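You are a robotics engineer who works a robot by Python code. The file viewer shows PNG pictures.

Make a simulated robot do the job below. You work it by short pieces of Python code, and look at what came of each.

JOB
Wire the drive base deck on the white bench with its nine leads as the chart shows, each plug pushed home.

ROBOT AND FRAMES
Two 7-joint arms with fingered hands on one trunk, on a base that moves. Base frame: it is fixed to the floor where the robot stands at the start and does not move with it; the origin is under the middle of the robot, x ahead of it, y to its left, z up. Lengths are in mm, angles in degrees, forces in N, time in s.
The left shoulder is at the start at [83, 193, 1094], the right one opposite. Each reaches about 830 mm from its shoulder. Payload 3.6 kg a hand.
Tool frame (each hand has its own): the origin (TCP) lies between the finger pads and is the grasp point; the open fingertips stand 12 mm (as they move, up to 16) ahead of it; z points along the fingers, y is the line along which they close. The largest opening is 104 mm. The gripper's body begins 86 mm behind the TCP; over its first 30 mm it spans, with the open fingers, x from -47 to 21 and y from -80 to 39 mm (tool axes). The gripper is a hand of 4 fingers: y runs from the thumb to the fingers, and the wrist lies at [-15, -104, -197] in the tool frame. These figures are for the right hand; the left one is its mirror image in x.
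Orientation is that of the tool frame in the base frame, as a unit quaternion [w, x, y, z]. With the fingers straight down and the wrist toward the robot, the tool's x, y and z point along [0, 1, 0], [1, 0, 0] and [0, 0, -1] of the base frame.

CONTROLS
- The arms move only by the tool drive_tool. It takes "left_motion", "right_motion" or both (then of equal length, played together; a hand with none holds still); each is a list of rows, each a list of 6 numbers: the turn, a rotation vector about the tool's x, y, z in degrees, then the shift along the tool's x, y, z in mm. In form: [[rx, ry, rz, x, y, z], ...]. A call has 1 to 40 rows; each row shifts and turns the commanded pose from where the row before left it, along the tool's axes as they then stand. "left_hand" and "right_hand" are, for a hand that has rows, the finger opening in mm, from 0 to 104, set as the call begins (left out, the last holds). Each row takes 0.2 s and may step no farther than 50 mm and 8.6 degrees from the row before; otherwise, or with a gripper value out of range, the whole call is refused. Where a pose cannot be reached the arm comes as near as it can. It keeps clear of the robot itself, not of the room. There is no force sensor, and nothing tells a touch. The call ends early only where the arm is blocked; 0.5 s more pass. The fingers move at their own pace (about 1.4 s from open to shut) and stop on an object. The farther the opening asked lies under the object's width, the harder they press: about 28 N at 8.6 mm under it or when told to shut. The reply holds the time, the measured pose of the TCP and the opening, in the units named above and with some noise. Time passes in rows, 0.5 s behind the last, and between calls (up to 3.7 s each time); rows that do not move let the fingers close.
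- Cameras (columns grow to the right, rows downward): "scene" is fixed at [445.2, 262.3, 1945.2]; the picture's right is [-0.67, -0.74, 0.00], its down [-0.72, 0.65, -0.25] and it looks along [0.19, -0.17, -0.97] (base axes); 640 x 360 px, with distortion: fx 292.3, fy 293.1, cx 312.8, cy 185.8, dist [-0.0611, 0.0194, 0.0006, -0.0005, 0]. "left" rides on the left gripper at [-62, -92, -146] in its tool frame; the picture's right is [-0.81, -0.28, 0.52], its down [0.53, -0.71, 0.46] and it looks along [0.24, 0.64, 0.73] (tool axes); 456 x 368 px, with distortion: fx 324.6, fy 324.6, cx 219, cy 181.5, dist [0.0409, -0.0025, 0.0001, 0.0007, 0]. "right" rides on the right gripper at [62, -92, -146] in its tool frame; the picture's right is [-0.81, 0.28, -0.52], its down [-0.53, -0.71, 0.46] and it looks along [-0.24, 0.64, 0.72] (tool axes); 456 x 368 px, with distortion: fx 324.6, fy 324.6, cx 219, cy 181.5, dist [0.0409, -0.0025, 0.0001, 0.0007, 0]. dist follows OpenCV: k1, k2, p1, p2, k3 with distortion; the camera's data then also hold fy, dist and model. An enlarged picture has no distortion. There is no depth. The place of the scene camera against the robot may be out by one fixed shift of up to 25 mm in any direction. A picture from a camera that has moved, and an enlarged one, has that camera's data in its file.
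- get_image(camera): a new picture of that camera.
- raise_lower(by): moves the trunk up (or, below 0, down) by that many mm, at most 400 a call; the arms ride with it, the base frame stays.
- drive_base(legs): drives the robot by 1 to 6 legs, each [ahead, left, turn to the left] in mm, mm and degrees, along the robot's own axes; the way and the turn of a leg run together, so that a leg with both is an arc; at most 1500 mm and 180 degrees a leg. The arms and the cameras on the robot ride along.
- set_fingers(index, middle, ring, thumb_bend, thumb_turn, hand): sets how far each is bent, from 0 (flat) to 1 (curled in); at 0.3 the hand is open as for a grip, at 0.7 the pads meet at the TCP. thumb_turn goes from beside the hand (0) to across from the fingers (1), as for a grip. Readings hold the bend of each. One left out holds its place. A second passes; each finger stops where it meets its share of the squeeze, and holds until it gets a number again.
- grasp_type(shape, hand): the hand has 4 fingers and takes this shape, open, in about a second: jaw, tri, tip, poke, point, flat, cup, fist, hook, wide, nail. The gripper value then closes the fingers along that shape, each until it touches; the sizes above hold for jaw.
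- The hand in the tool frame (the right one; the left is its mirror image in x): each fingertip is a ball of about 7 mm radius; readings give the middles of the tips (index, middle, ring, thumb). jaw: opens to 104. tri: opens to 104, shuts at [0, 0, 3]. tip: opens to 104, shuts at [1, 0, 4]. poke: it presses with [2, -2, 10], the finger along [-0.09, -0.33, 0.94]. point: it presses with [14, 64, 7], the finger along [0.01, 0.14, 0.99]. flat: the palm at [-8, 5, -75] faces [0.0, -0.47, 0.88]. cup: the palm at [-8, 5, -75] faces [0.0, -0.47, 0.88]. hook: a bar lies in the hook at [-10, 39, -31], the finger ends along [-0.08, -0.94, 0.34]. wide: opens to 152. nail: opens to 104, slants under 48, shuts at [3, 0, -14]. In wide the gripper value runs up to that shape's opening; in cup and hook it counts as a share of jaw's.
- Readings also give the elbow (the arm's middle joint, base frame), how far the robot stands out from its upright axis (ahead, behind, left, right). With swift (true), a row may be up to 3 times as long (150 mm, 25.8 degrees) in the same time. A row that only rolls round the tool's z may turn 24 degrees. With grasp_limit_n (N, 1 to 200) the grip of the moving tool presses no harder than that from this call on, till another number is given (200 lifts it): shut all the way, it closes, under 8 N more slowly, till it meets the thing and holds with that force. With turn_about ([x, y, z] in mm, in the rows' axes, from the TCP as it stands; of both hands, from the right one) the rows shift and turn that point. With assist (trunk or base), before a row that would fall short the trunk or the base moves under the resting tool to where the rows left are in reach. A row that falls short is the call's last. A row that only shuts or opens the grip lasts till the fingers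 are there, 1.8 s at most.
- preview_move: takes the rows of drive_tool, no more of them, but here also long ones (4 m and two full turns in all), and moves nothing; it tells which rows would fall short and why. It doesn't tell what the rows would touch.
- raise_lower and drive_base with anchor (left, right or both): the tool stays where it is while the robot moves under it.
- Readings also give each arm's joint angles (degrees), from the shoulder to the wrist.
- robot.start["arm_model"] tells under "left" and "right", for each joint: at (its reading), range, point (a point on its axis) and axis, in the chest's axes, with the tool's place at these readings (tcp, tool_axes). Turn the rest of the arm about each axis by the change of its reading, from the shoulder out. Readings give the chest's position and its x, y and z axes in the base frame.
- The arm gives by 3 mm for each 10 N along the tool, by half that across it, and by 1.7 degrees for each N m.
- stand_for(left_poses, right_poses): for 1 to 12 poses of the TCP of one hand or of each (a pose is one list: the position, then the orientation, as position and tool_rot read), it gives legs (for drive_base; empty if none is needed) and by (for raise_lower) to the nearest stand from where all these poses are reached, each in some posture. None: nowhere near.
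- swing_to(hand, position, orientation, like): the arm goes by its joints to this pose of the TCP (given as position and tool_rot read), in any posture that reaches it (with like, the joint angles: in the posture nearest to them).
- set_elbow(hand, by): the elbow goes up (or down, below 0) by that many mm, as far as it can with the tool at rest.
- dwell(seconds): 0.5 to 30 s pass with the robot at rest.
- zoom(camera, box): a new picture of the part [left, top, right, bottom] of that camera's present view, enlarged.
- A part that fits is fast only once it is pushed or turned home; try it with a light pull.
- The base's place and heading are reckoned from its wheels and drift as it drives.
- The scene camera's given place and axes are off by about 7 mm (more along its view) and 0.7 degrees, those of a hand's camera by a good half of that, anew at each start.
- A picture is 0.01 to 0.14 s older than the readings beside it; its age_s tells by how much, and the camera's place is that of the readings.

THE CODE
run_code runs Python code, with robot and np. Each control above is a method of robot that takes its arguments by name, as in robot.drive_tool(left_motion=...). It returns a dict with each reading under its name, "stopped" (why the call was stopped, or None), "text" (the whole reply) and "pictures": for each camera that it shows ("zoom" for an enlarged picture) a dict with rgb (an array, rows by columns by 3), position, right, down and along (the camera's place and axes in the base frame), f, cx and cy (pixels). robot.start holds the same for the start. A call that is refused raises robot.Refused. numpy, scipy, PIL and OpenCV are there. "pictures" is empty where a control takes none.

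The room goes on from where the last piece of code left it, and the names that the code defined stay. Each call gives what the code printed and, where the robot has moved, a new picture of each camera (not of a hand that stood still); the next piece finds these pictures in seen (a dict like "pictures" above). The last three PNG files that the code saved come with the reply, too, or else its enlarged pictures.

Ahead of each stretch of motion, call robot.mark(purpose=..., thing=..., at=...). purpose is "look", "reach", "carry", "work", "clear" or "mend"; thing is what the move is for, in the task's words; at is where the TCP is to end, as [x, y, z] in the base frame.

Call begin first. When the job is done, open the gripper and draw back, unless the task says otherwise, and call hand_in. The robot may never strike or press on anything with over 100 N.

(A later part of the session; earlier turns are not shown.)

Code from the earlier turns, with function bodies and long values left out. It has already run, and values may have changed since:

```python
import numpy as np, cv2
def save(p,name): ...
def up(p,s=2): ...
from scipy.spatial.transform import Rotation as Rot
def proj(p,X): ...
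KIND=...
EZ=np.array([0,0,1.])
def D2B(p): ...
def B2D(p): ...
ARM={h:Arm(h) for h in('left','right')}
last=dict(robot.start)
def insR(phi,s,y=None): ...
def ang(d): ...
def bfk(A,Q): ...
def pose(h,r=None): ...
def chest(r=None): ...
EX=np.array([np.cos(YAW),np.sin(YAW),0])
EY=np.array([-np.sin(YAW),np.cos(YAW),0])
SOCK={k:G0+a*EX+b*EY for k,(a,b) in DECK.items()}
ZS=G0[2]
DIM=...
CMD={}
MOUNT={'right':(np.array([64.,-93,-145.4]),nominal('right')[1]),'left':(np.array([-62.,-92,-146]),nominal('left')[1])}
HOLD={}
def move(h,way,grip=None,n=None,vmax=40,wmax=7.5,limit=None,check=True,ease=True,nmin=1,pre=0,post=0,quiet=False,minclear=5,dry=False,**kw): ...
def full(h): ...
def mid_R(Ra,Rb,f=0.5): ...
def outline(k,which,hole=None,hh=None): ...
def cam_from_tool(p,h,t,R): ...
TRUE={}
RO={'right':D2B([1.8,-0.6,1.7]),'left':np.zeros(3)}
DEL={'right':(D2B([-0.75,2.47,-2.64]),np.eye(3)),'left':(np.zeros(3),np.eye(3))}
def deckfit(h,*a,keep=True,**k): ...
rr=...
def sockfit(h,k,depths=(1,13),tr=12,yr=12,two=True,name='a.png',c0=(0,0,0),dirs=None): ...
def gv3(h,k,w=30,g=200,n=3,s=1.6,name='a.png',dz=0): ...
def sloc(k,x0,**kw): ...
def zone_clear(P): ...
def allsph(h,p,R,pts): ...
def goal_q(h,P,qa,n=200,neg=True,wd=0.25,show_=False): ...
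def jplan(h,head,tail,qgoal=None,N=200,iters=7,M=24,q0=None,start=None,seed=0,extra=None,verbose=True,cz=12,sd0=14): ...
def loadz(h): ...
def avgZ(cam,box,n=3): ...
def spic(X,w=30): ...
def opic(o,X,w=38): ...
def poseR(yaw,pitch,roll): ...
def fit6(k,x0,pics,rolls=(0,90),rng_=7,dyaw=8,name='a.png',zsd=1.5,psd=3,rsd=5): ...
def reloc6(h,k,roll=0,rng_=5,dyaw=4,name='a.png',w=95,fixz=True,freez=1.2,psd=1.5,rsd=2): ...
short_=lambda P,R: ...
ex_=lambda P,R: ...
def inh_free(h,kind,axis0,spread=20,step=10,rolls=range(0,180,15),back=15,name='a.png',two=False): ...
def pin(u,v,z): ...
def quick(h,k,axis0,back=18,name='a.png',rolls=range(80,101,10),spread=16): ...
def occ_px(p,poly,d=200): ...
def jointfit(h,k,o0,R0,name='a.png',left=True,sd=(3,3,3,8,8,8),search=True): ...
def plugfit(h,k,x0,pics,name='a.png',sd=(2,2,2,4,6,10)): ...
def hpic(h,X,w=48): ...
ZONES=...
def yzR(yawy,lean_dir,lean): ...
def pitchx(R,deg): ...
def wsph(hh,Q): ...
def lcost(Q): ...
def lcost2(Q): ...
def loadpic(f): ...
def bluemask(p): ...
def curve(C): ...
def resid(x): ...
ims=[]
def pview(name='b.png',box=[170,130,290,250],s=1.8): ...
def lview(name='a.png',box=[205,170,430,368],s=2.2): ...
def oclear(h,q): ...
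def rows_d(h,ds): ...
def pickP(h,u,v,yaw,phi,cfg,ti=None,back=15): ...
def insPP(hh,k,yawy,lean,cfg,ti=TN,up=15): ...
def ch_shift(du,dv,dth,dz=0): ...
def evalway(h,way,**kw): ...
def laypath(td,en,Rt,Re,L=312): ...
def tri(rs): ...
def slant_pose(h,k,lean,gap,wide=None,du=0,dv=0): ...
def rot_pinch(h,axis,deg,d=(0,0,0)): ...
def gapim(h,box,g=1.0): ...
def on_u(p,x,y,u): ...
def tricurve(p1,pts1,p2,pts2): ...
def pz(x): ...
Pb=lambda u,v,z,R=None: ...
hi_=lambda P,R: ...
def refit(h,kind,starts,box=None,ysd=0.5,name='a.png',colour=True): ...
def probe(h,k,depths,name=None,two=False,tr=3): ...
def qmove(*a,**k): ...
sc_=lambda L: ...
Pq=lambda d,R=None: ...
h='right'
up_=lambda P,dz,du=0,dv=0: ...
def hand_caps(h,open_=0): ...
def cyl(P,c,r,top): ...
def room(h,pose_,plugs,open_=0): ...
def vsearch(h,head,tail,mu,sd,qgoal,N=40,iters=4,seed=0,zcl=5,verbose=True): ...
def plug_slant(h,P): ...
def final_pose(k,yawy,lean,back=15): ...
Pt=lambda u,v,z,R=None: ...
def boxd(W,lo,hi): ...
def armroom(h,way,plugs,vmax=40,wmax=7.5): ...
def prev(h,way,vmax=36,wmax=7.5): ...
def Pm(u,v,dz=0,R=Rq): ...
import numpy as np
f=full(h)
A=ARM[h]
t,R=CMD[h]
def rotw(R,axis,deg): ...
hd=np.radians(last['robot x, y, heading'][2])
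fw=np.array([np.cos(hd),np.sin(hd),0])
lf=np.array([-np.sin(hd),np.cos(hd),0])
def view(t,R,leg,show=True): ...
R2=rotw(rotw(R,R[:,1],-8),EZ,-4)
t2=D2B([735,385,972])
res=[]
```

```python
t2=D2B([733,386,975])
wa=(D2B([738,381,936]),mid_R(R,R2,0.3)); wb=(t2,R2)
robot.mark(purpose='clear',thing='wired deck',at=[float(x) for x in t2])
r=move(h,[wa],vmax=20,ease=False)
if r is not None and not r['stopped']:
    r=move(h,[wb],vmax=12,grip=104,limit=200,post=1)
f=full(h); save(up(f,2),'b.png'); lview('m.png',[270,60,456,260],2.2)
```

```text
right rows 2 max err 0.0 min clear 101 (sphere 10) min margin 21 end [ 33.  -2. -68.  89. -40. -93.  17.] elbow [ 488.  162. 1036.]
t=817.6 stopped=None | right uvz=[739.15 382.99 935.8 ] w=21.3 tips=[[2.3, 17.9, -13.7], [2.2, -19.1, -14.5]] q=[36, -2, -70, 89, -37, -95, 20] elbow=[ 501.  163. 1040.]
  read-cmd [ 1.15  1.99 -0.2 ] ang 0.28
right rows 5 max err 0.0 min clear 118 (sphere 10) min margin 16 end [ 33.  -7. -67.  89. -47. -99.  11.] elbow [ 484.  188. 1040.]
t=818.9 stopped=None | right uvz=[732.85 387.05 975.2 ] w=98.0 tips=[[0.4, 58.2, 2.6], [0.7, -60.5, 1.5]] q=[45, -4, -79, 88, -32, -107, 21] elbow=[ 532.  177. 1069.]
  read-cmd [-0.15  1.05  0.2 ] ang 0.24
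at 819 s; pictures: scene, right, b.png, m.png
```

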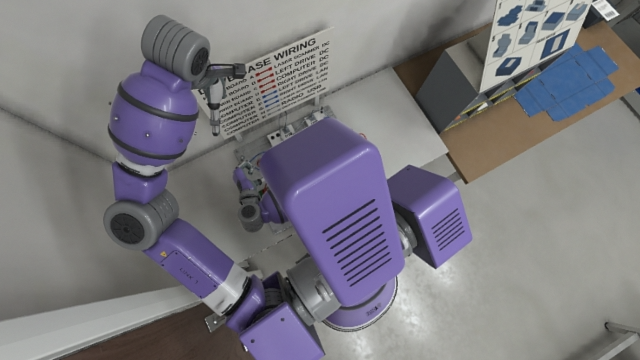

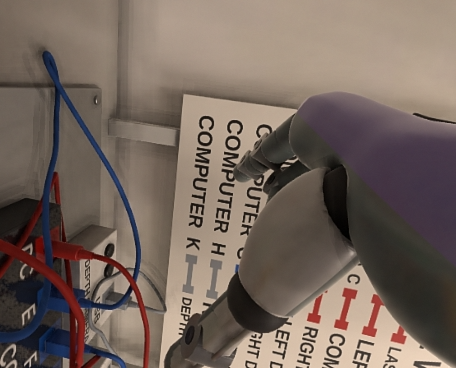

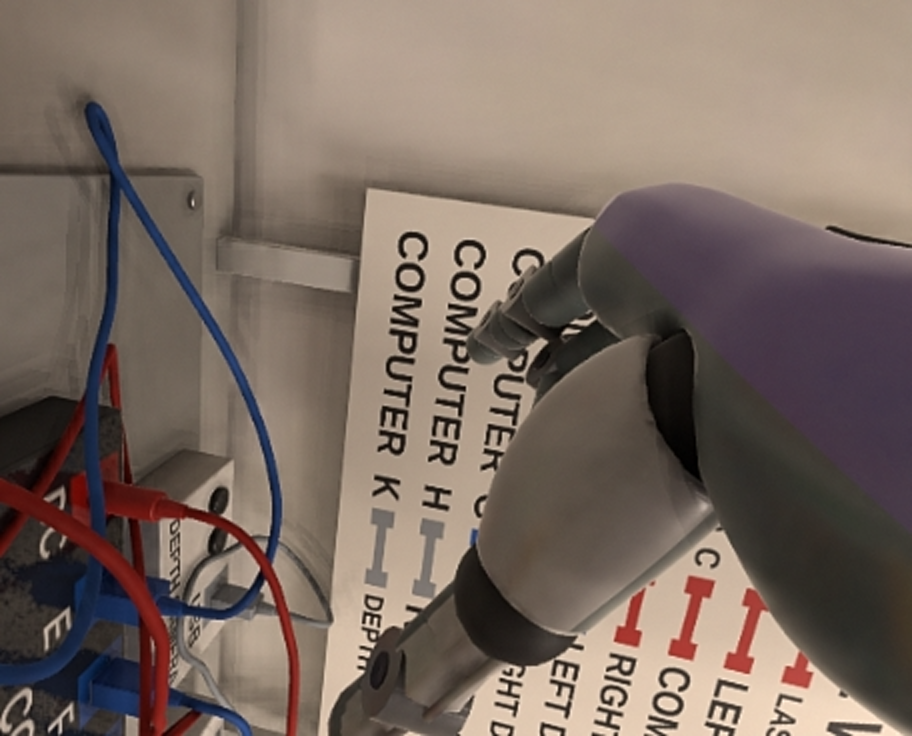

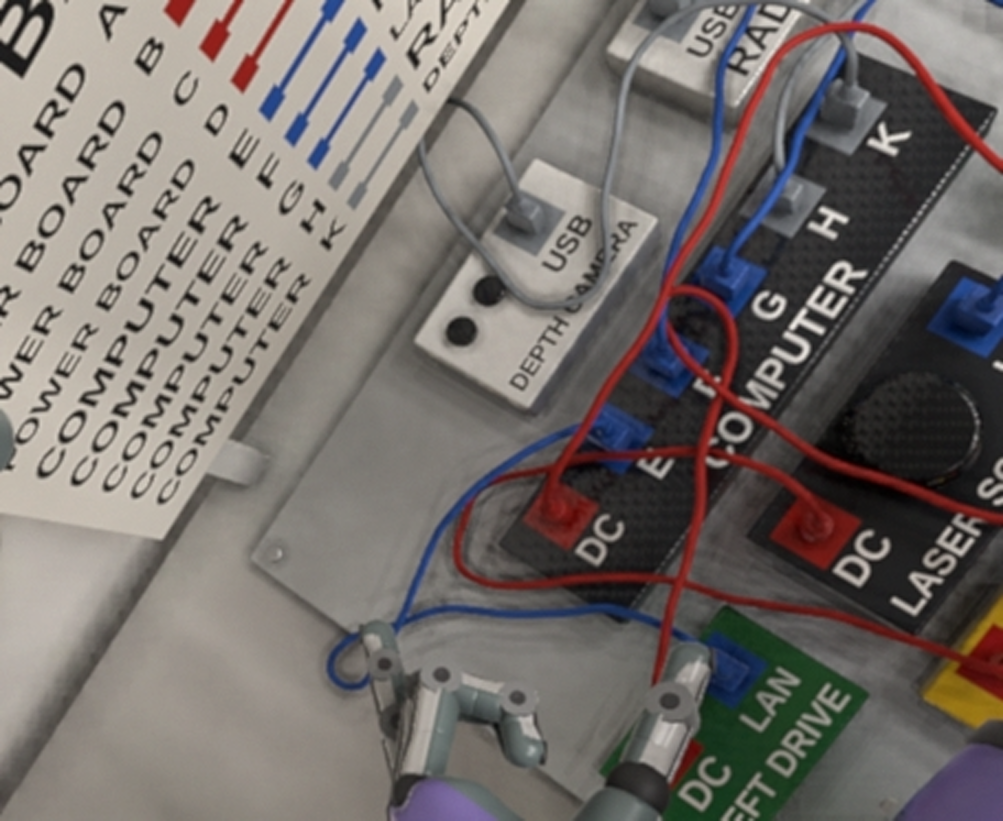

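```python
f=full(h)
def baseim(kk,f,half=14,g=1.0,n=3):
    C=SOCK[kk]; u,v=proj(f,C+EZ*5); D=np.linalg.norm(C-f['position']); hw=max(38,324.6*half/D); hh=hw*368/456
    u=np.clip(u,hw,456-hw); v=np.clip(v,hh,368-hh)
    z=avgZ(h,[u-hw,v-hh,u+hw,v+hh],n); cu,cv=proj(z,C+EZ*6); s=z['f']/D*half*1.15
    M=np.array([[1,0,0],[0,1,0]],float); k_=200/s
    M=np.array([[k_,0,200-k_*cu],[0,k_,200-k_*cv]]); im=cv2.warpAffine(z['rgb'].astype(np.float32),M,(400,400),flags=cv2.INTER_CUBIC)
    im=np.rot90(im).copy(); im=((im/np.percentile(im,92)).clip(0,1.2)**0.75*215*g).clip(0,255).astype(np.uint8)
    cv2.putText(im,kk,(5,25),cv2.FONT_HERSHEY_SIMPLEX,0.8,(255,255,0),2); return im
save(np.concatenate([baseim(kk,f) for kk in ('F','DUSB','E')],1),'a.png')
```

```text
at 819 s; pictures: a.png
```

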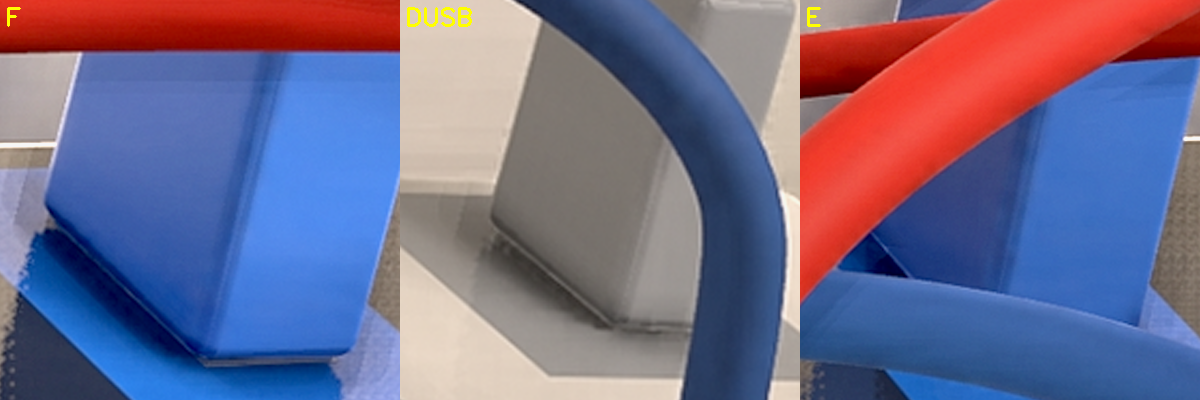

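```python
print(DIM); print(KIND)
HOLD[h]=None
t_,R_=pose(h)
for kk,nm in (('F','a.png'),('DUSB','b.png')):
    try:
        deckfit(h,main=kk,init=(t_+RO[h],R_),show=None,search=5,keep=False)
        l=DIM[KIND[kk]]['l']; sockfit(h,kk,depths=(l-3,l+1),tr=3,yr=0,two=False,name=nm)
    except Exception as e: print(kk,'err',repr(e))
```

```text
{'lan': {'L': 25.6452, 'W': 15.904, 'T': 12.922, 'l': 12.922, 'w': 11.928, 't': 7.952, 'c': 2, 'cd': 2, 'r': 1.45, 'rl': 10, 'r1': 3.7, 'r2': 2.8, 'cw': 0.6}, 'usb': {'L': 25.6452, 'W': 15.904, 'T': 9.244200000000001, 'l': 8.946, 'w': 11.8286, 't': 4.473, 'c': 1.8, 'cd': 1.2, 'r': 1.45, 'rl': 10, 'r1': 3.6, 'r2': 2.45, 'cw': 0.6}, 'dc': {'L': 26.0, 'W': 11.95, 'T': 11.95, 'l': 9.35, 'w': 5.5, 't': 5.5, 'c': 2.0, 'cd': 1.35, 'r': 0.8, 'rl': 10, 'r1': 4.2, 'r2': 2.65}}
{'A': 'dc', 'B': 'dc', 'C': 'dc', 'D': 'dc', 'LDC': 'dc', 'LLAN': 'lan', 'SDC': 'dc', 'SLAN': 'lan', 'RLAN': 'lan', 'RDC': 'dc', 'CDC': 'dc', 'E': 'lan', 'F': 'lan', 'G': 'lan', 'H': 'usb', 'K': 'usb', 'DUSB': 'usb', 'RUSB': 'usb'}
deck: true-cmd [2.07 1.64 1.93] true-read [2.22 0.58 1.73] rot [-0.22  0.28 -0.1 ] [] sd [0.15 0.3  0.17] CDC:22/48,0/24 E:13/48,1/32 F:30/48,4/32
in F: off 0.5 -0.6 depth 12.06 (of 12.9) tilt -0.7 -0.1 yaw -2.0 inl 0.57 tips in plug axes [-138.56    4.67 -170.25 -131.61  -95.18 -106.43]
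deck: true-cmd [2.04 1.23 1.23] true-read [2.19 0.18 1.03] rot [-0.3   0.03 -0.03] [] sd [0.21 0.31 0.15] CDC:23/48,0/24 E:12/48,1/32 DUSB:32/48,5/32
in DUSB: off -0.1 0.3 depth 8.57 (of 8.9) tilt -1.1 3.6 yaw -3.7 inl 0.59 tips in plug axes [-124.21  -97.42 -198.27 -120.04 -195.25 -131.17]
at 819 s; pictures: a.png, b.png
```

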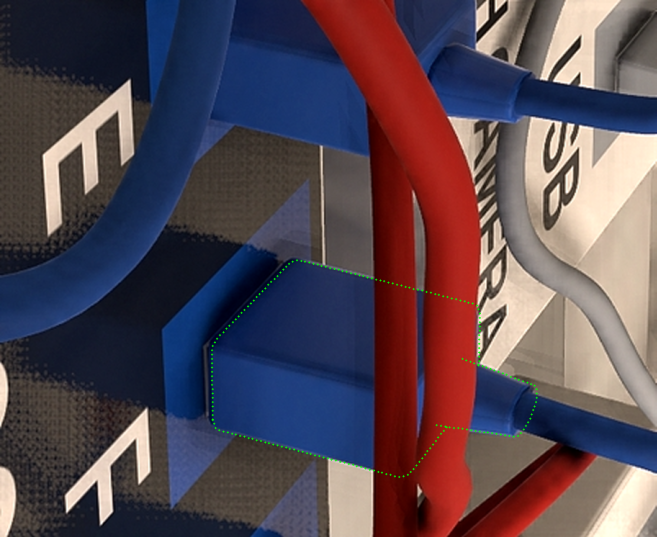

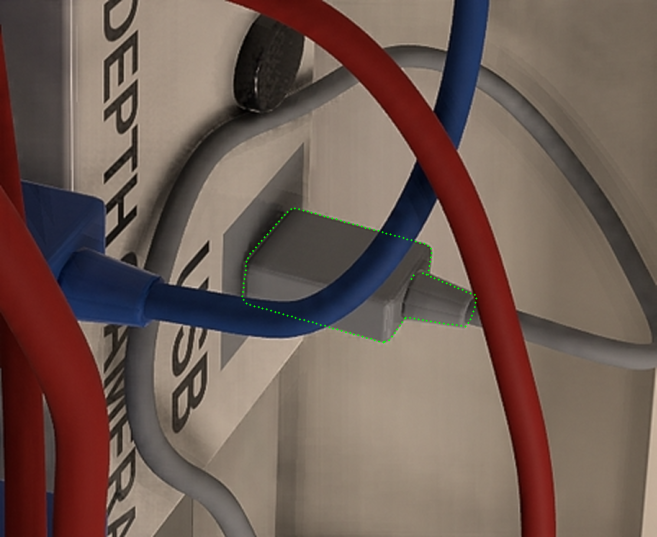

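```python
deckfit(h,main='F',init=(t_+RO[h],R_),show=None,search=5,keep=False)
tt,RR=TRUE[h]
ref=cam_from_tool(full(h),h,tt,RR); C=SOCK['F']; u,v=proj(ref,C+EZ*4)
v0=min(v-30.6,368-61.3)
z=cam_from_tool(avgZ(h,[u-38,v0,u+38,v0+61.3],6),h,tt,RR)
im=z['rgb'].astype(float); im=((im/np.percentile(im,95)).clip(0,1.2)**0.6*215).clip(0,255).astype(np.uint8)
S=3; big=cv2.resize(im,None,fx=S,fy=S,interpolation=cv2.INTER_CUBIC); big2=big.copy()
def dots(img,X,col):
    for p in proj(z,X): cv2.circle(img,(int(round((p[0]+.5)*S-.5)),int(round((p[1]+.5)*S-.5))),1,col,-1)
dots(big2,outline('F','sq')[0],(255,255,0)); dots(big2,outline('F','hole')[0],(255,0,255))
W_,T_=DIM['lan']['W'],DIM['lan']['T']
s_=np.linspace(-1,1,20)
for g_,col in ((0,(0,255,0)),(1,(255,0,0))):
    X=np.array([C+EZ*g_+EX*a*W_/2+EY*T_/2 for a in s_]+[C+EZ*g_-EX*W_/2+EY*a*T_/2 for a in s_]); dots(big2,X,col)
cu,cv_=proj(z,C+EZ*3)*S; x0=int(max(0,cu-330)); y0=int(max(0,cv_-380))
save(np.concatenate([big[y0:y0+760,x0:x0+620],big2[y0:y0+760,x0:x0+620]],1),'a.png')
try:
    sockfit(h,'F',depths=(10,14),tr=3,yr=0,two=True,name='b.png')
except Exception as e: print(repr(e))
deckfit(h,main='E',init=(t_+RO[h],R_),show=None,search=5,keep=False); sockfit(h,'E',depths=(10,14),tr=3,yr=0,two=False,name='c.png')
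```

```text
deck: true-cmd [2.03 1.63 1.96] true-read [2.18 0.58 1.76] rot [-0.21  0.28 -0.09] [] sd [0.15 0.3  0.17] CDC:22/48,0/24 E:13/48,1/32 F:30/48,4/32
few sockets for the other camera []
in F: off -0.6 0.7 depth 11.88 (of 12.9) tilt -4.6 4.5 yaw -3.6 inl 0.45 tips in plug axes [-124.94   -8.28 -179.17 -116.01 -105.83 -112.13]
deck: true-cmd [1.86 1.17 1.99] true-read [2.01 0.11 1.79] rot [-0.09  0.2   0.08] [] sd [0.28 0.4  0.28] CDC:23/48,0/24 E:13/48,2/32
in E: off 0.1 0.1 depth 12.92 (of 12.9) tilt -3.7 2.4 yaw -2.3 inl 0.40 tips in plug axes [-134.43   -1.54 -130.84 -124.55 -100.48  -65.99]
at 819 s; pictures: a.png, b.png, c.png
```

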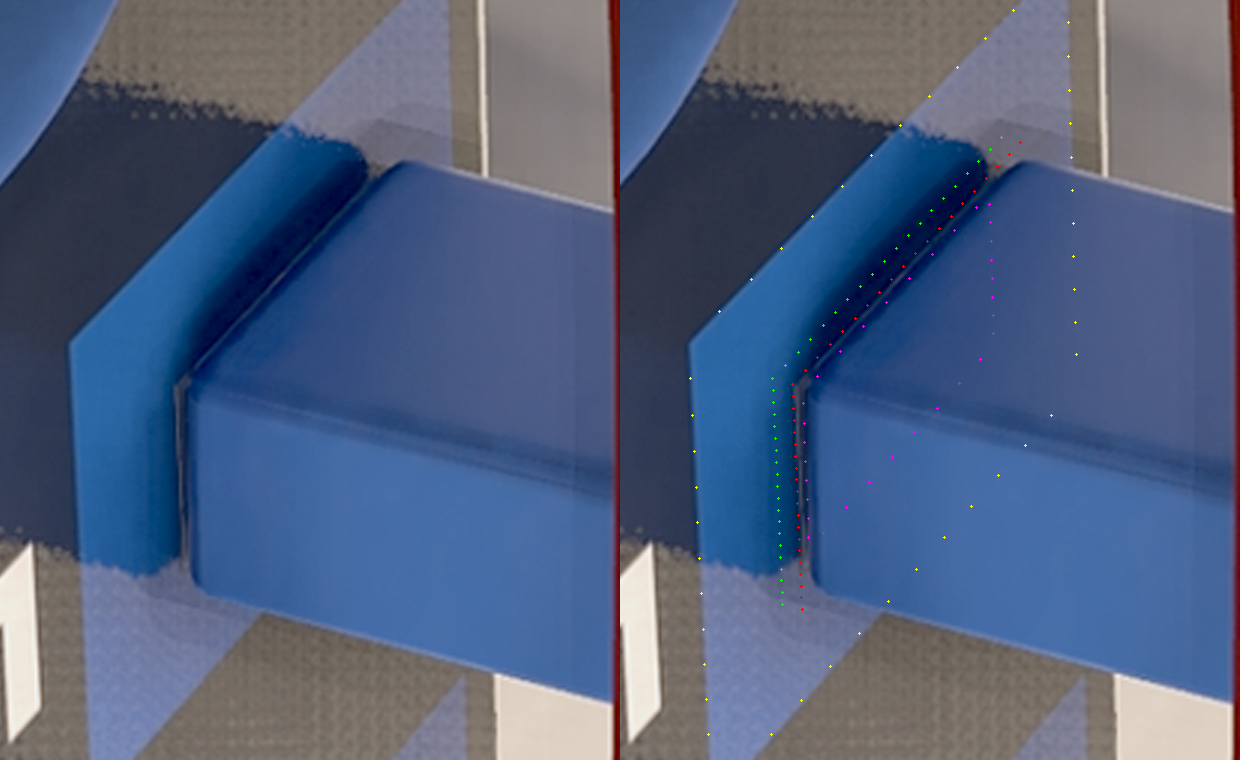

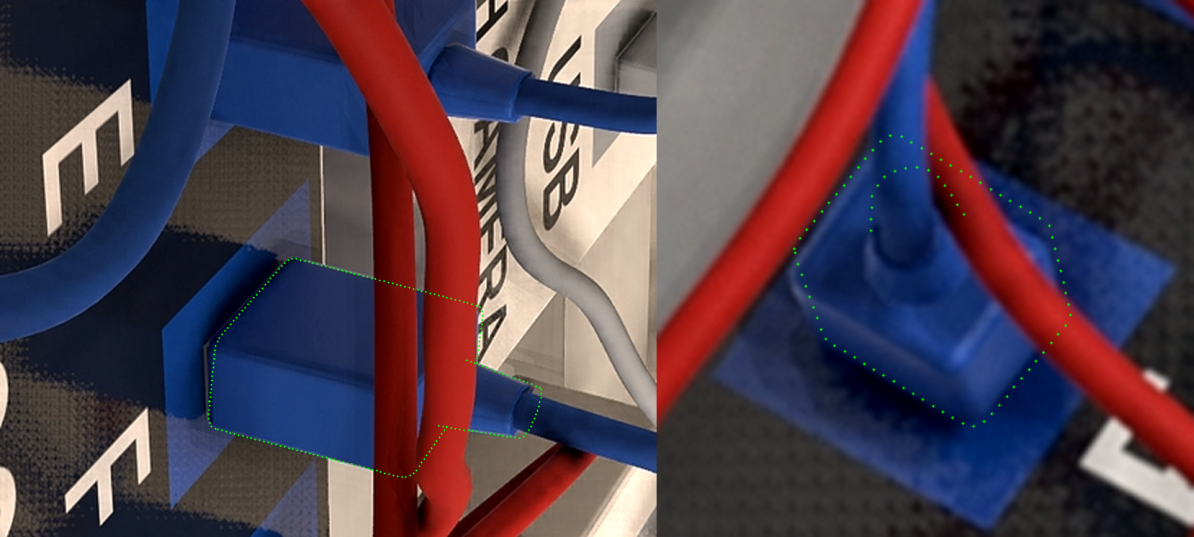

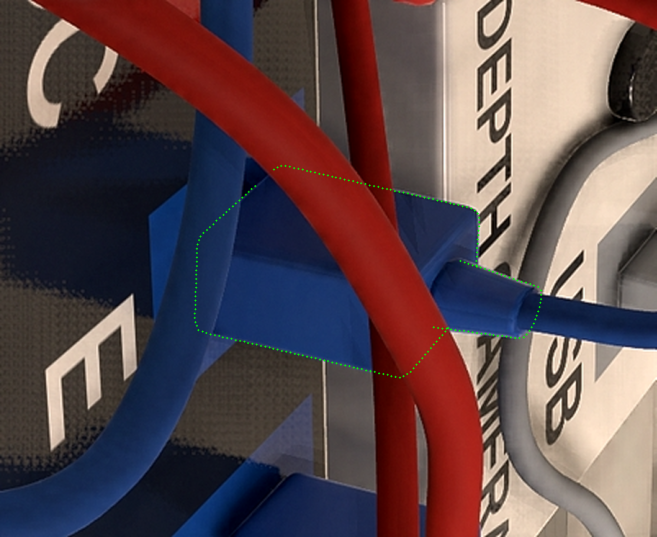

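```python
ch=chest(); q=np.array(last[h+'_joint angles'],float); p_,Rq,pts,ax=bfk(ARM[h],q[None]); print(np.round([B2D(x@ch[1].T+ch[0]) for x in pts[0]]))
```

```text
[[ 340.  175. 1311.]
 [ 348.  107. 1311.]
 [ 404.  120. 1237.]
 [ 534.  178. 1069.]
 [ 553.  273. 1059.]
 [ 557.  466. 1088.]
 [ 605.  452. 1066.]]
at 819 s; pictures: none, as the robot has not moved
```

```python
fl=full('left'); print(B2D(fl['position']))
zl=avgZ('left',[345,95,445,176],3)
save(up({'rgb':np.clip(zl['rgb']*1.2,0,255).astype(np.uint8)},2),'a.png')
zr=avgZ(h,[0,215,190,368],3)
save(up({'rgb':np.clip(zr['rgb']*1.4,0,255).astype(np.uint8)},2),'b.png')
for kk in ('CDC','E','F','G','H','SDC','SLAN','DUSB'): print(kk,(proj(zl,SOCK[kk])*2).round(),(proj(zr,SOCK[kk])*2).round())
```

```text
[ 668.93  335.51 1540.9 ]
CDC [ 23. 833.] [233. 158.]
E [142. 664.] [241. 389.]
F [265. 490.] [249. 598.]
G [391. 312.] [255. 789.]
H [520. 129.] [262. 964.]
SDC [597. 867.] [-312.  960.]
SLAN [956. 390.] [-201. 1570.]
DUSB [-50. 180.] [516. 402.]
at 819 s; pictures: a.png, b.png
```

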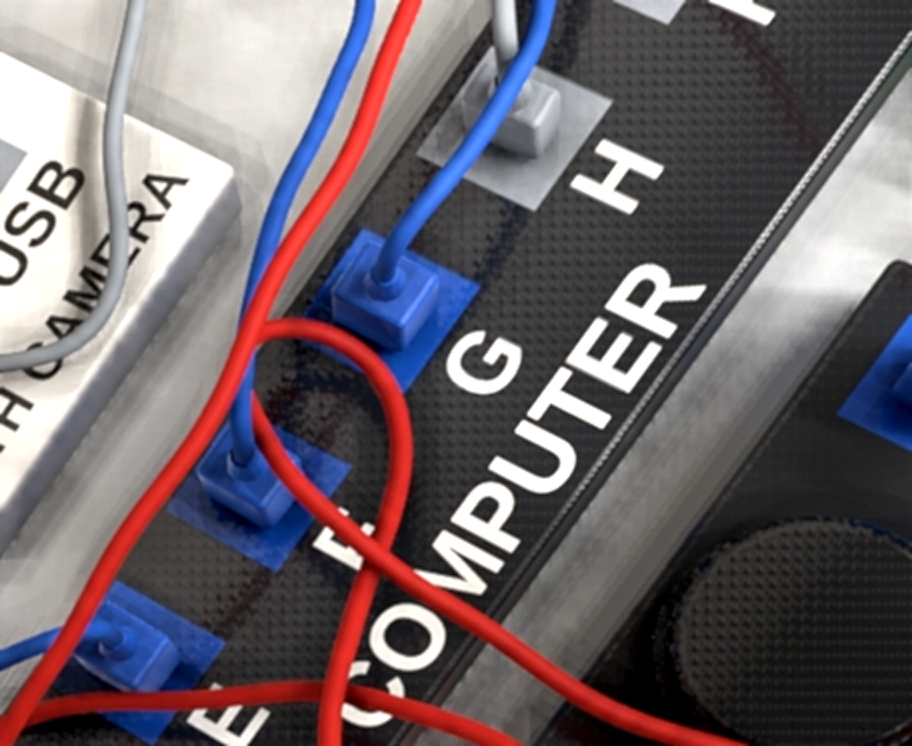

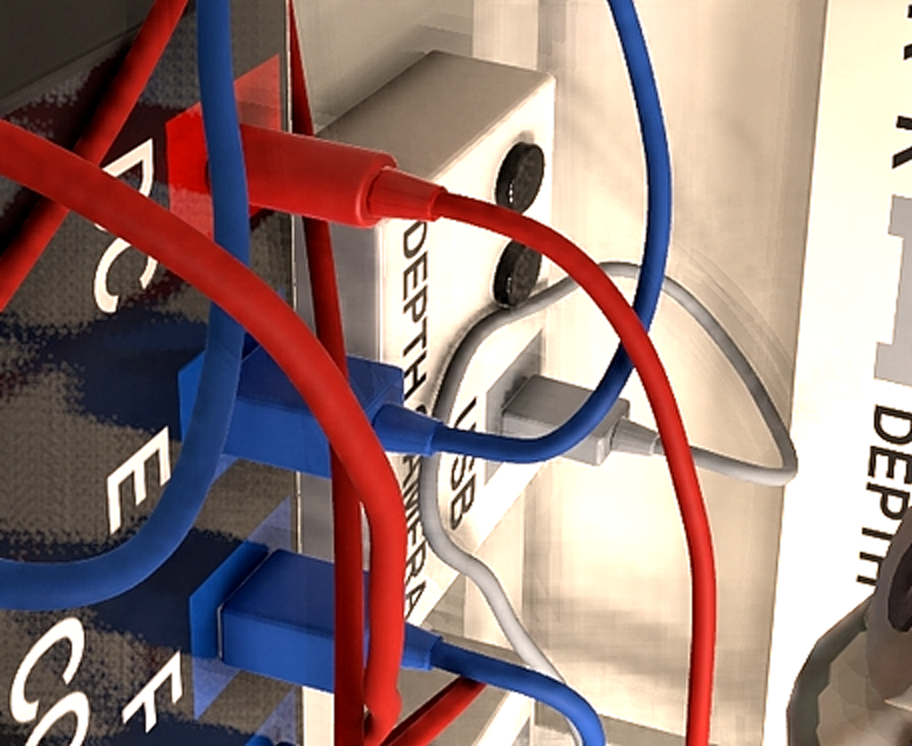

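```python
def ray_(p,uv):
    d=np.array(p['along'])+np.array(p['right'])*(uv[0]-p['cx'])/p['f']+np.array(p['down'])*(uv[1]-p['cy'])/p['f']; return d/np.linalg.norm(d)
# register both zooms on F's socket (shift in the picture)
offL=np.array([259,487])/2-proj(zl,SOCK['F']); zr2=cam_from_tool(zr,h,tt,RR)
def tri_line(L,Rr):
    L=np.array(L,float)/2-offL; Rr=np.array(Rr,float)/2
    Rd=np.concatenate([np.linspace(a,b,20) for a,b in zip(Rr[:-1],Rr[1:])]); out=[]
    for uv in L:
        d=ray_(zl,uv); zs=np.arange(842,960,.5); X=zl['position']+np.outer((zs-zl['position'][2])/d[2],d); P=proj(zr2,X)
        D=np.linalg.norm(P[:,None]-Rd[None],axis=2).min(1); i=D.argmin(); out.append((*B2D(X[i]).round(),round(D[i],1)))
    return np.array(out)
print('r1',tri_line([(10,730),(60,650),(110,560),(170,480),(225,400),(260,310),(320,200),(370,120),(405,10)],[(440,203),(520,228),(600,290),(660,390),(695,520),(703,630),(697,740)]))
print('r4a',tri_line([(330,740),(335,660),(365,580),(400,490),(395,410),(350,345),(280,328),(250,345)],[(0,140),(150,230),(290,340),(380,490),(385,640),(380,720)]))
print('r4b',tri_line([(250,345),(255,410),(290,480),(380,560),(480,630),(600,710)],[(480,685),(390,745)]))
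print('r3',tri_line([(30,715),(200,697),(340,690),(500,740)],[(295,10),(325,300),(348,500),(348,745)]))
print('b1',tri_line([(240,450),(242,390),(250,310),(275,220),(330,110)],[(435,652),(520,675),(580,710),(595,745)]))
for z_ in (870,890,910):
    print(z_,[B2D(zl['position']+ray_(zl,np.array(uv)/2-offL)*(z_-zl['position'][2])/ray_(zl,np.array(uv)/2-offL)[2])[:2].round().tolist() for uv in [(365,580),(400,490),(395,410),(350,345),(280,328),(250,345),(255,410),(290,480),(380,560),(480,630)]])
```

```text
r1 [[775.  319.  906.    0.5]
 [774.  301.  916.    0.7]
 [776.  282.  920.    0.3]
 [775.  264.  923.    0.6]
 [775.  246.  924.    0.8]
 [779.  228.  920.   16.6]
 [783.  204.  916.   57.3]
 [784.  187.  912.   88.6]
 [792.  165.  908.  111. ]]
r4a [[727.  289.  896.    1. ]
 [735.  275.  890.    1.2]
 [740.  258.  884.   28.2]
 [745.  239.  878.   57.2]
 [756.  225.  870.   57. ]
 [771.  216.  863.   31.2]
 [785.  219.  858.    0.5]
 [789.  224.  856.    0.5]]
r4b [[785.  228.  877.    0.6]
 [776.  239.  883.    0.6]
 [762.  248.  884.    0.8]
 [740.  254.  886.   29.4]
 [717.  257.  895.  101.7]
 [691.  261.  905.  204.8]]
r3 [[783.  312.  848.    2.4]
 [754.  292.  872.    2.7]
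 [731.  279.  888.    1.9]
 [702.  274.  898.  111.5]]
b1 [[772.  249.  892.    1.8]
 [778.  239.  896.    0.3]
 [785.  225.  899.    0.4]
 [791.  208.  896.   13.8]
 [796.  183.  890.   50. ]]
870 [[741.0, 256.0], [746.0, 238.0], [756.0, 225.0], [770.0, 217.0], [783.0, 221.0], [786.0, 226.0], [778.0, 237.0], [764.0, 246.0], [741.0, 252.0], [719.0, 254.0]]
890 [[739.0, 259.0], [744.0, 241.0], [753.0, 228.0], [767.0, 221.0], [780.0, 224.0], [783.0, 230.0], [775.0, 240.0], [761.0, 249.0], [739.0, 254.0], [717.0, 257.0]]
910 [[737.0, 261.0], [741.0, 244.0], [750.0, 231.0], [764.0, 225.0], [776.0, 228.0], [779.0, 233.0], [771.0, 243.0], [759.0, 252.0], [737.0, 257.0], [716.0, 259.0]]
at 819 s; pictures: none, as the robot has not moved
```

```python
deckfit(h,main='F',init=(t_+RO[h],R_),show=None,search=5,keep=True)
print(DEL[h][0].round(2), np.degrees(Rot.from_matrix(DEL[h][1]).as_rotvec()).round(2))
GC=np.array([2.3,-0.6,-14.1])
def pinch_pose(k,yawy,lean,a=20,off=0.5):
    R=insR(lean,1,ang(yawy)); side=ang(yawy+90)
    return SOCK[k]+EZ*a+side*off-R@GC-DEL[h][0],R
for yawy,lean in ((0,30),(8,30),(15,30),(8,36),(15,36)):
    P=pinch_pose('F',yawy,lean); side=ang(yawy+90)
    way=[(P[0]+side*45+EZ*95,P[1]),(P[0]+side*24+EZ*30,P[1]),(P[0]+side*17+EZ*12,P[1]),P]
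    print(yawy,lean,B2D(P[0]).round(),'z',B2D(P[1][:,2]).round(2),'cam',B2D(P[0]+P[1]@MOUNT[h][0]).round(),evalway(h,way))
    print('   ',armroom(h,way,['E','CDC','SDC','LLAN','LDC','A','B']))
print(last[h+'_fingertips'])
```

```text
deck: true-cmd [2.03 1.64 1.96] true-read [2.18 0.59 1.76] rot [-0.21  0.28 -0.09] [] sd [0.15 0.3  0.17] CDC:22/48,0/24 E:12/48,1/32 F:30/48,4/32
[2.37 1.08 1.96] [-0.02  0.43 -0.13]
0 30 [772. 236. 846.] z [-0.   -0.5  -0.87] cam [679. 364. 940.] {'n': 10, 'err': np.float64(0.0), 'clear': 45, 'marg': 10, 'q6': 87, 'oc': 210, 'cam': 0, 'dq': 7, 'end': array([ 24.,   3., -38.,  86., -33., -87.,  33.])}
    {'E': (6, -29), 'CDC': (38, 11), 'SDC': (39, 20), 'LLAN': (52, 4), 'LDC': (54, 9), 'A': (88, 40), 'B': (82, 34)}
8 30 [773. 236. 846.] z [ 0.07 -0.5  -0.87] cam [663. 350. 940.] {'n': 9, 'err': np.float64(0.0), 'clear': 45, 'marg': 10, 'q6': 83, 'oc': 209, 'cam': 0, 'dq': 8, 'end': array([ 23.,   8., -41.,  90., -28., -83.,  30.])}
    {'E': (7, -29), 'CDC': (37, 9), 'SDC': (37, 17), 'LLAN': (53, 6), 'LDC': (63, 23), 'A': (89, 42), 'B': (86, 38)}
15 30 [774. 237. 846.] z [ 0.13 -0.48 -0.87] cam [651. 336. 940.] {'n': 9, 'err': np.float64(0.0), 'clear': 45, 'marg': 10, 'q6': 80, 'oc': 210, 'cam': 0, 'dq': 7, 'end': array([ 23.,  12., -43.,  93., -24., -80.,  27.])}
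    {'E': (6, -30), 'CDC': (36, 9), 'SDC': (38, 16), 'LLAN': (57, 14), 'LDC': (74, 38), 'A': (75, 42), 'B': (86, 38)}
8 36 [773. 235. 847.] z [ 0.08 -0.58 -0.81] cam [662. 358. 927.] {'n': 9, 'err': np.float64(0.0), 'clear': 42, 'marg': 10, 'q6': 85, 'oc': 212, 'cam': 0, 'dq': 8, 'end': array([ 24.,   5., -43.,  86., -33., -85.,  29.])}
    {'E': (7, -32), 'CDC': (31, 4), 'SDC': (37, 13), 'LLAN': (40, -3), 'LDC': (47, 8), 'A': (80, 32), 'B': (79, 32)}
15 36 [774. 236. 847.] z [ 0.15 -0.57 -0.81] cam [649. 344. 927.] {'n': 8, 'err': np.float64(0.0), 'clear': 42, 'marg': 10, 'q6': 82, 'oc': 212, 'cam': 0, 'dq': 8, 'end': array([ 25.,  10., -46.,  90., -29., -82.,  27.])}
    {'E': (6, -31), 'CDC': (31, 3), 'SDC': (37, 10), 'LLAN': (45, 7), 'LDC': (60, 27), 'A': (68, 36), 'B': (80, 32)}
[[0.4, 58.2, 2.6], [-8.5, -3.4, -47.1], [-25.1, -7.8, -55.0], [0.7, -60.5, 1.5]]
at 819 s; pictures: 5926_zoom.png, 5927_zoom.png, 5928_zoom.png
```

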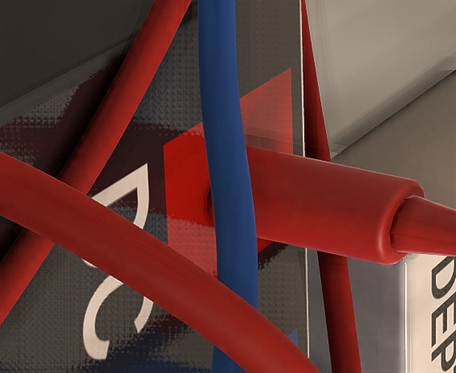

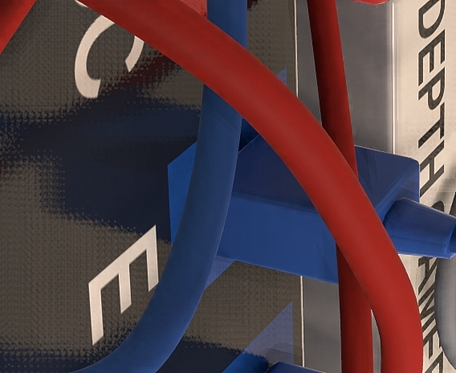

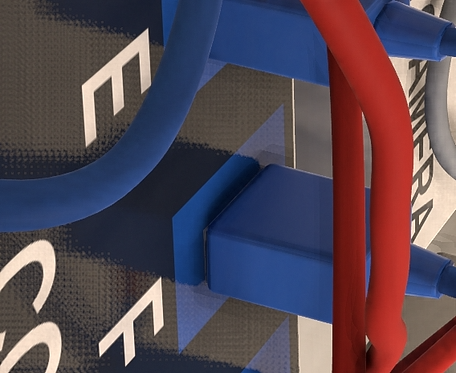

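```python
k='F'; P=pinch_pose('F',8,30); side=ang(98)
wa=(P[0]+side*45+EZ*92,P[1])
robot.mark(purpose='mend',thing='blue plug in COMPUTER F, 1 mm proud',at=[float(x) for x in P[0]])
r=move(h,[wa],grip=28,vmax=26,limit=200,post=1)
f=full(h); save(up(f,2),'b.png')
deckfit(h,main='F',show=None,search=4,keep=True)
f=cam_from_tool(f,h,*TRUE[h])
for kk,C in SOCK.items():
    u,v=proj(f,C)
    if (C-f['position'])@f['along']>0 and 0<u<456 and 0<v<368: print(kk,round(u),round(v),end='; ')
```

```text
right rows 6 max err 0.0 min clear 119 (sphere 9) min margin 10 end [ 29.   1. -42.  99. -29. -98.  22.] elbow [ 480.  135. 1028.]
t=820.9 stopped=None | right uvz=[768.47 281.69 940.7 ] w=26.0 tips=[[3.0, 15.2, -17.1], [2.2, -17.9, -17.1]] q=[40, 11, -56, 99, -14, -104, 36] elbow=[ 531.   94. 1055.]
  read-cmd [1.92 0.76 2.65] ang 0.33
deck: true-cmd [2.97 0.63 3.71] true-read [ 1.05 -0.13  1.07] rot [0.11 0.35 0.11] [] sd [0.04 0.07 0.11] CDC:32/48,0/24 E:24/48,1/32 F:16/48,0/32 G:27/48,4/32 H:33/48,1/32
CDC 56 188; E 96 236; F 129 276; G 157 310; H 181 339; K 202 365; DUSB 193 217; RUSB 237 290;
at 821 s; pictures: scene, right, b.png
```

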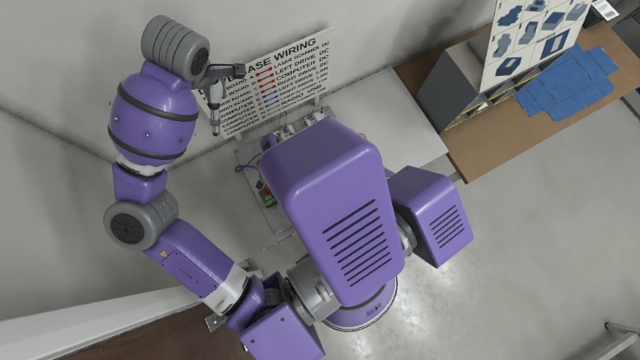

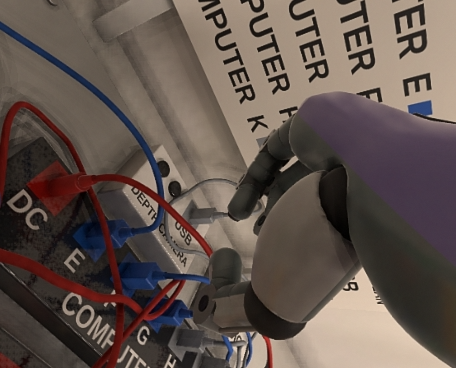

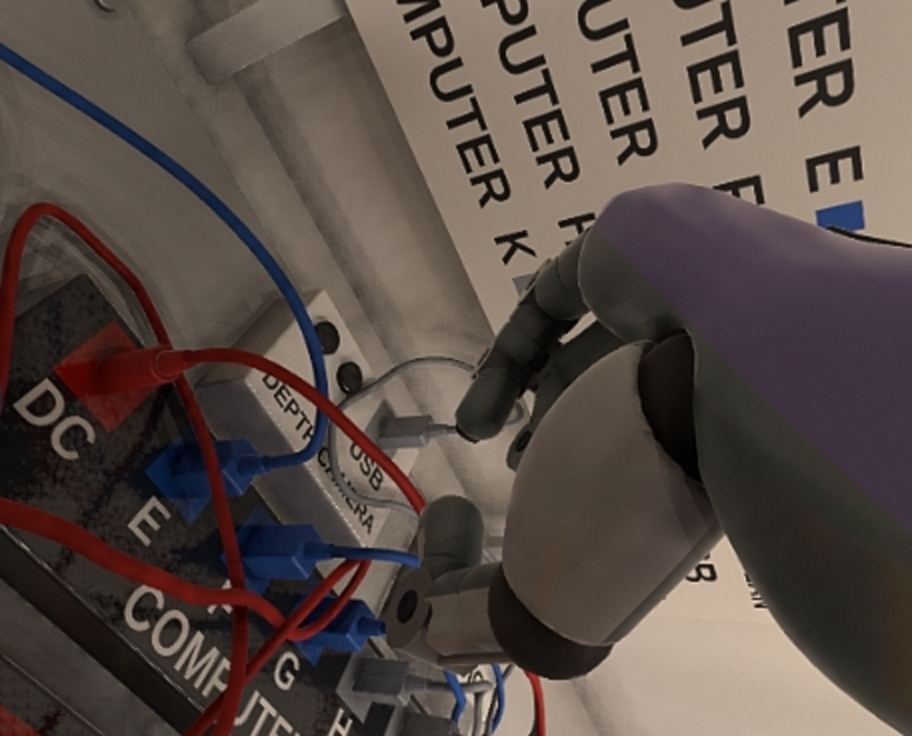

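```python
rr=robot.get_image(camera='right'); print(rr['right_gripper_width'],rr['right_fingertips'],rr['right_bend'])
ims=[baseim(kk,f,half=15) for kk in ('E','F','G','H','K','DUSB')]
save(np.concatenate([np.concatenate(ims[:3],1),np.concatenate(ims[3:],1)],0),'a.png')
for kk,nm in (('G','b.png'),('H','c.png'),('F',None),('E',None),('CDC',None),('DUSB',None)):
    try:
        deckfit(h,main=kk,init=TRUE[h],show=None,search=0,keep=False)
        l=DIM[KIND[kk]]['l']; sockfit(h,kk,depths=(l-3,l+1),tr=3,yr=0,two=False,name=nm)
    except Exception as e: print(kk,'err',repr(e))
```

```text
Traceback (most recent call last):
  File "code608", line 1, in <module>
    rr=robot.get_image(camera='right'); print(rr['right_gripper_width'],rr['right_fingertips'],rr['right_bend'])
                                              ~~^^^^^^^^^^^^^^^^^^^^^^^
KeyError: 'right_gripper_width'
at 821 s; pictures: none, as the robot has not moved
```

```python
print(r['right_bend'],r['right_fingertips'])
ims=[baseim(kk,f,half=15) for kk in ('E','F','G','H','K','DUSB')]
save(np.concatenate([np.concatenate(ims[:3],1),np.concatenate(ims[3:],1)],0),'a.png')
for kk,nm in (('G','b.png'),('H','c.png'),('F',None),('E',None),('CDC',None),('DUSB',None)):
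    try:
        deckfit(h,main=kk,init=TRUE[h],show=None,search=0,keep=False)
        l=DIM[KIND[kk]]['l']; sockfit(h,kk,depths=(l-3,l+1),tr=3,yr=0,two=False,name=nm)
    except Exception as e: print(kk,'err',repr(e))
```

```text
[0.74, 0.94, 0.96, 0.5, 1.0] [[3.0, 15.2, -17.1], [-9.4, -3.5, -49.3], [-24.4, -6.4, -57.1], [2.2, -17.9, -17.1]]
deck: true-cmd [2.97 0.63 3.74] true-read [ 1.05 -0.13  1.09] rot [0.01 0.01 0.01] [] sd [0.03 0.07 0.08] CDC:30/48,0/24 E:24/48,2/32 F:20/48,0/32 G:20/48,3/32 H:33/48,1/32
in G: off -0.3 -0.1 depth 12.32 (of 12.9) tilt 1.4 -0.6 yaw -0.0 inl 0.58 tips in plug axes [-115.95   13.01  -91.35 -117.28  -19.63  -85.95]
deck: true-cmd [3.   0.63 3.69] true-read [ 1.08 -0.13  1.04] rot [-0.01  0.01 -0.  ] [] sd [0.02 0.06 0.05] CDC:32/48,0/24 E:24/48,2/32 F:20/48,0/32 G:26/48,2/32 H:33/48,2/32
in H: off 0.2 0.1 depth 8.16 (of 8.9) tilt -0.1 -3.4 yaw 1.8 inl 0.67 tips in plug axes [-122.97   13.82 -128.82 -123.21  -19.   -124.49]
deck: true-cmd [2.98 0.63 3.71] true-read [ 1.06 -0.14  1.06] rot [ 0.   -0.01  0.  ] [] sd [0.04 0.07 0.1 ] CDC:30/48,0/24 E:24/48,2/32 F:17/48,0/32 G:26/48,1/32 H:33/48,0/32
in F: off 0.2 0.1 depth 12.47 (of 12.9) tilt -1.1 1.1 yaw -1.4 inl 0.76 tips in plug axes [-114.68    6.51  -50.7  -114.79  -26.03  -44.57]
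deck: true-cmd [2.94 0.62 3.72] true-read [ 1.02 -0.14  1.07] rot [-0.   -0.02  0.  ] [] sd [0.06 0.07 0.13] CDC:30/48,0/24 E:23/48,1/32 F:20/48,0/32 G:26/48,2/32 H:33/48,0/32
in E: off 0.1 0.2 depth 12.48 (of 12.9) tilt -1.9 1.1 yaw -1.5 inl 0.66 tips in plug axes [-115.65    5.88   -6.52 -115.27  -26.64   -0.32]
deck: true-cmd [2.97 0.65 3.65] true-read [ 1.05 -0.11  1.01] rot [-0.03 -0.   -0.01] [] sd [0.08 0.07 0.17] CDC:30/48,0/24 E:24/48,1/32 F:20/48,0/32 G:27/48,0/32 H:33/48,1/32
in CDC: off 0.2 -0.0 depth 9.77 (of 9.3) tilt -2.6 0.8 yaw 0.0 inl 0.76 tips in plug axes [-117.12    4.52   38.04 -116.3   -28.15   43.39]
deck: true-cmd [2.26 0.64 3.68] true-read [ 0.34 -0.12  1.04] rot [-0.09 -0.39  0.01] [] sd [0.03 0.07 0.06] CDC:31/48,0/24 E:24/48,2/32 F:23/48,0/32 G:26/48,2/32 H:32/48,2/32 DUSB:18/48,0/32
in DUSB: off 0.0 -0.1 depth 8.55 (of 8.9) tilt -0.6 2.5 yaw -2.6 inl 0.80 tips in plug axes [-111.27  -90.62  -76.33 -111.53 -123.02  -69.49]
at 821 s; pictures: a.png, b.png, c.png
```

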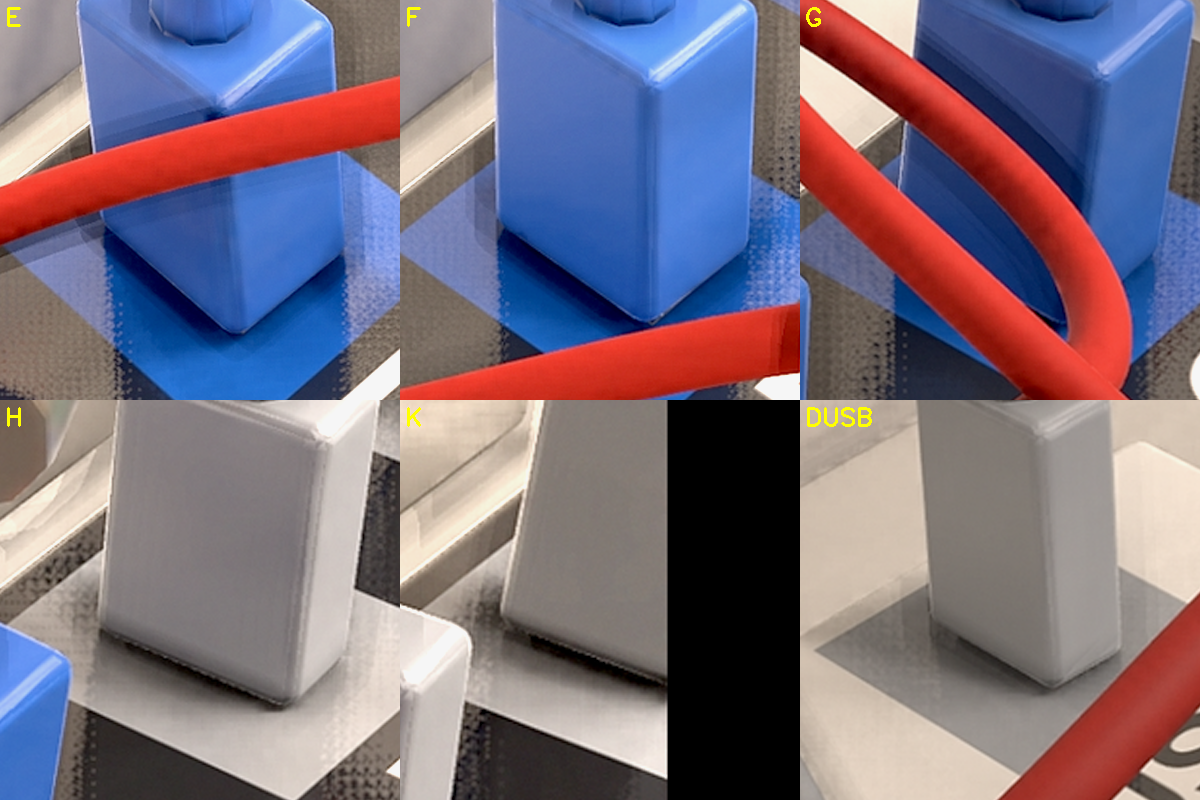

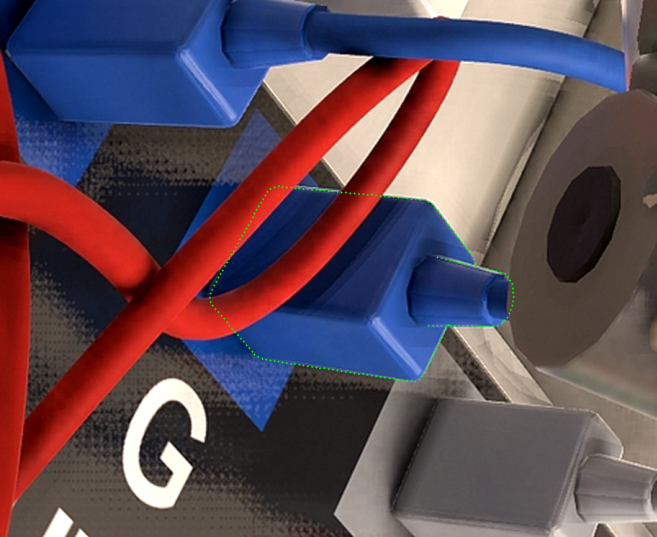

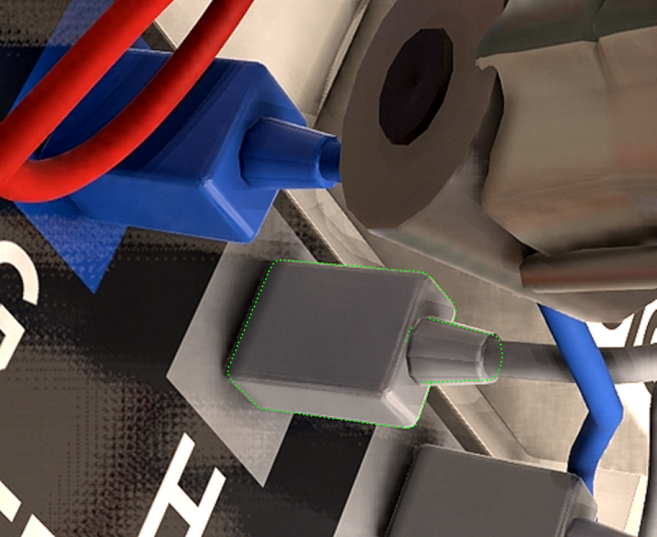

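```python
deckfit(h,main='F',init=TRUE[h],show=None,search=0,keep=True)
P=pinch_pose('F',8,30)
wb=(P[0]+side*26+EZ*36,P[1])
r=move(h,[wb],grip=33,vmax=16,post=2,minclear=-5)
f=full(h); save(up(f,2),'b.png'); lview('m.png',[330,90,450,187],2.2)
deckfit(h,main='F',show=None,search=4,keep=True)
```

```text
deck: true-cmd [2.96 0.64 3.68] true-read [ 1.04 -0.12  1.03] rot [ 0.1   0.39 -0.01] [] sd [0.04 0.07 0.1 ] CDC:30/48,0/24 E:24/48,2/32 F:18/48,0/32 G:27/48,3/32 H:33/48,1/32
right rows 5 max err 0.0 min clear 79 (sphere 9) min margin 12 end [ 34.  12. -54.  93. -18. -94.  38.] elbow [ 503.   86. 1040.]
t=822.4 stopped=None | right uvz=[767.81 264.49 882.6 ] w=32.7 tips=[[1.5, 24.1, -14.3], [3.0, -24.0, -14.7]] q=[36, 13, -57, 93, -16, -95, 40] elbow=[ 514.   80. 1045.]
  read-cmd [-0.45  1.38  2.27] ang 0.35
deck: true-cmd [1.25 1.48 3.5 ] true-read [1.7  0.1  1.23] rot [-0.02 -0.09  0.19] [] sd [0.04 0.05 0.07] CDC:29/48,0/24 E:26/48,0/32 F:10/48,4/32 H:14/23,0/6 DUSB:20/33,0/8
at 822 s; pictures: scene, right, b.png, m.png
```

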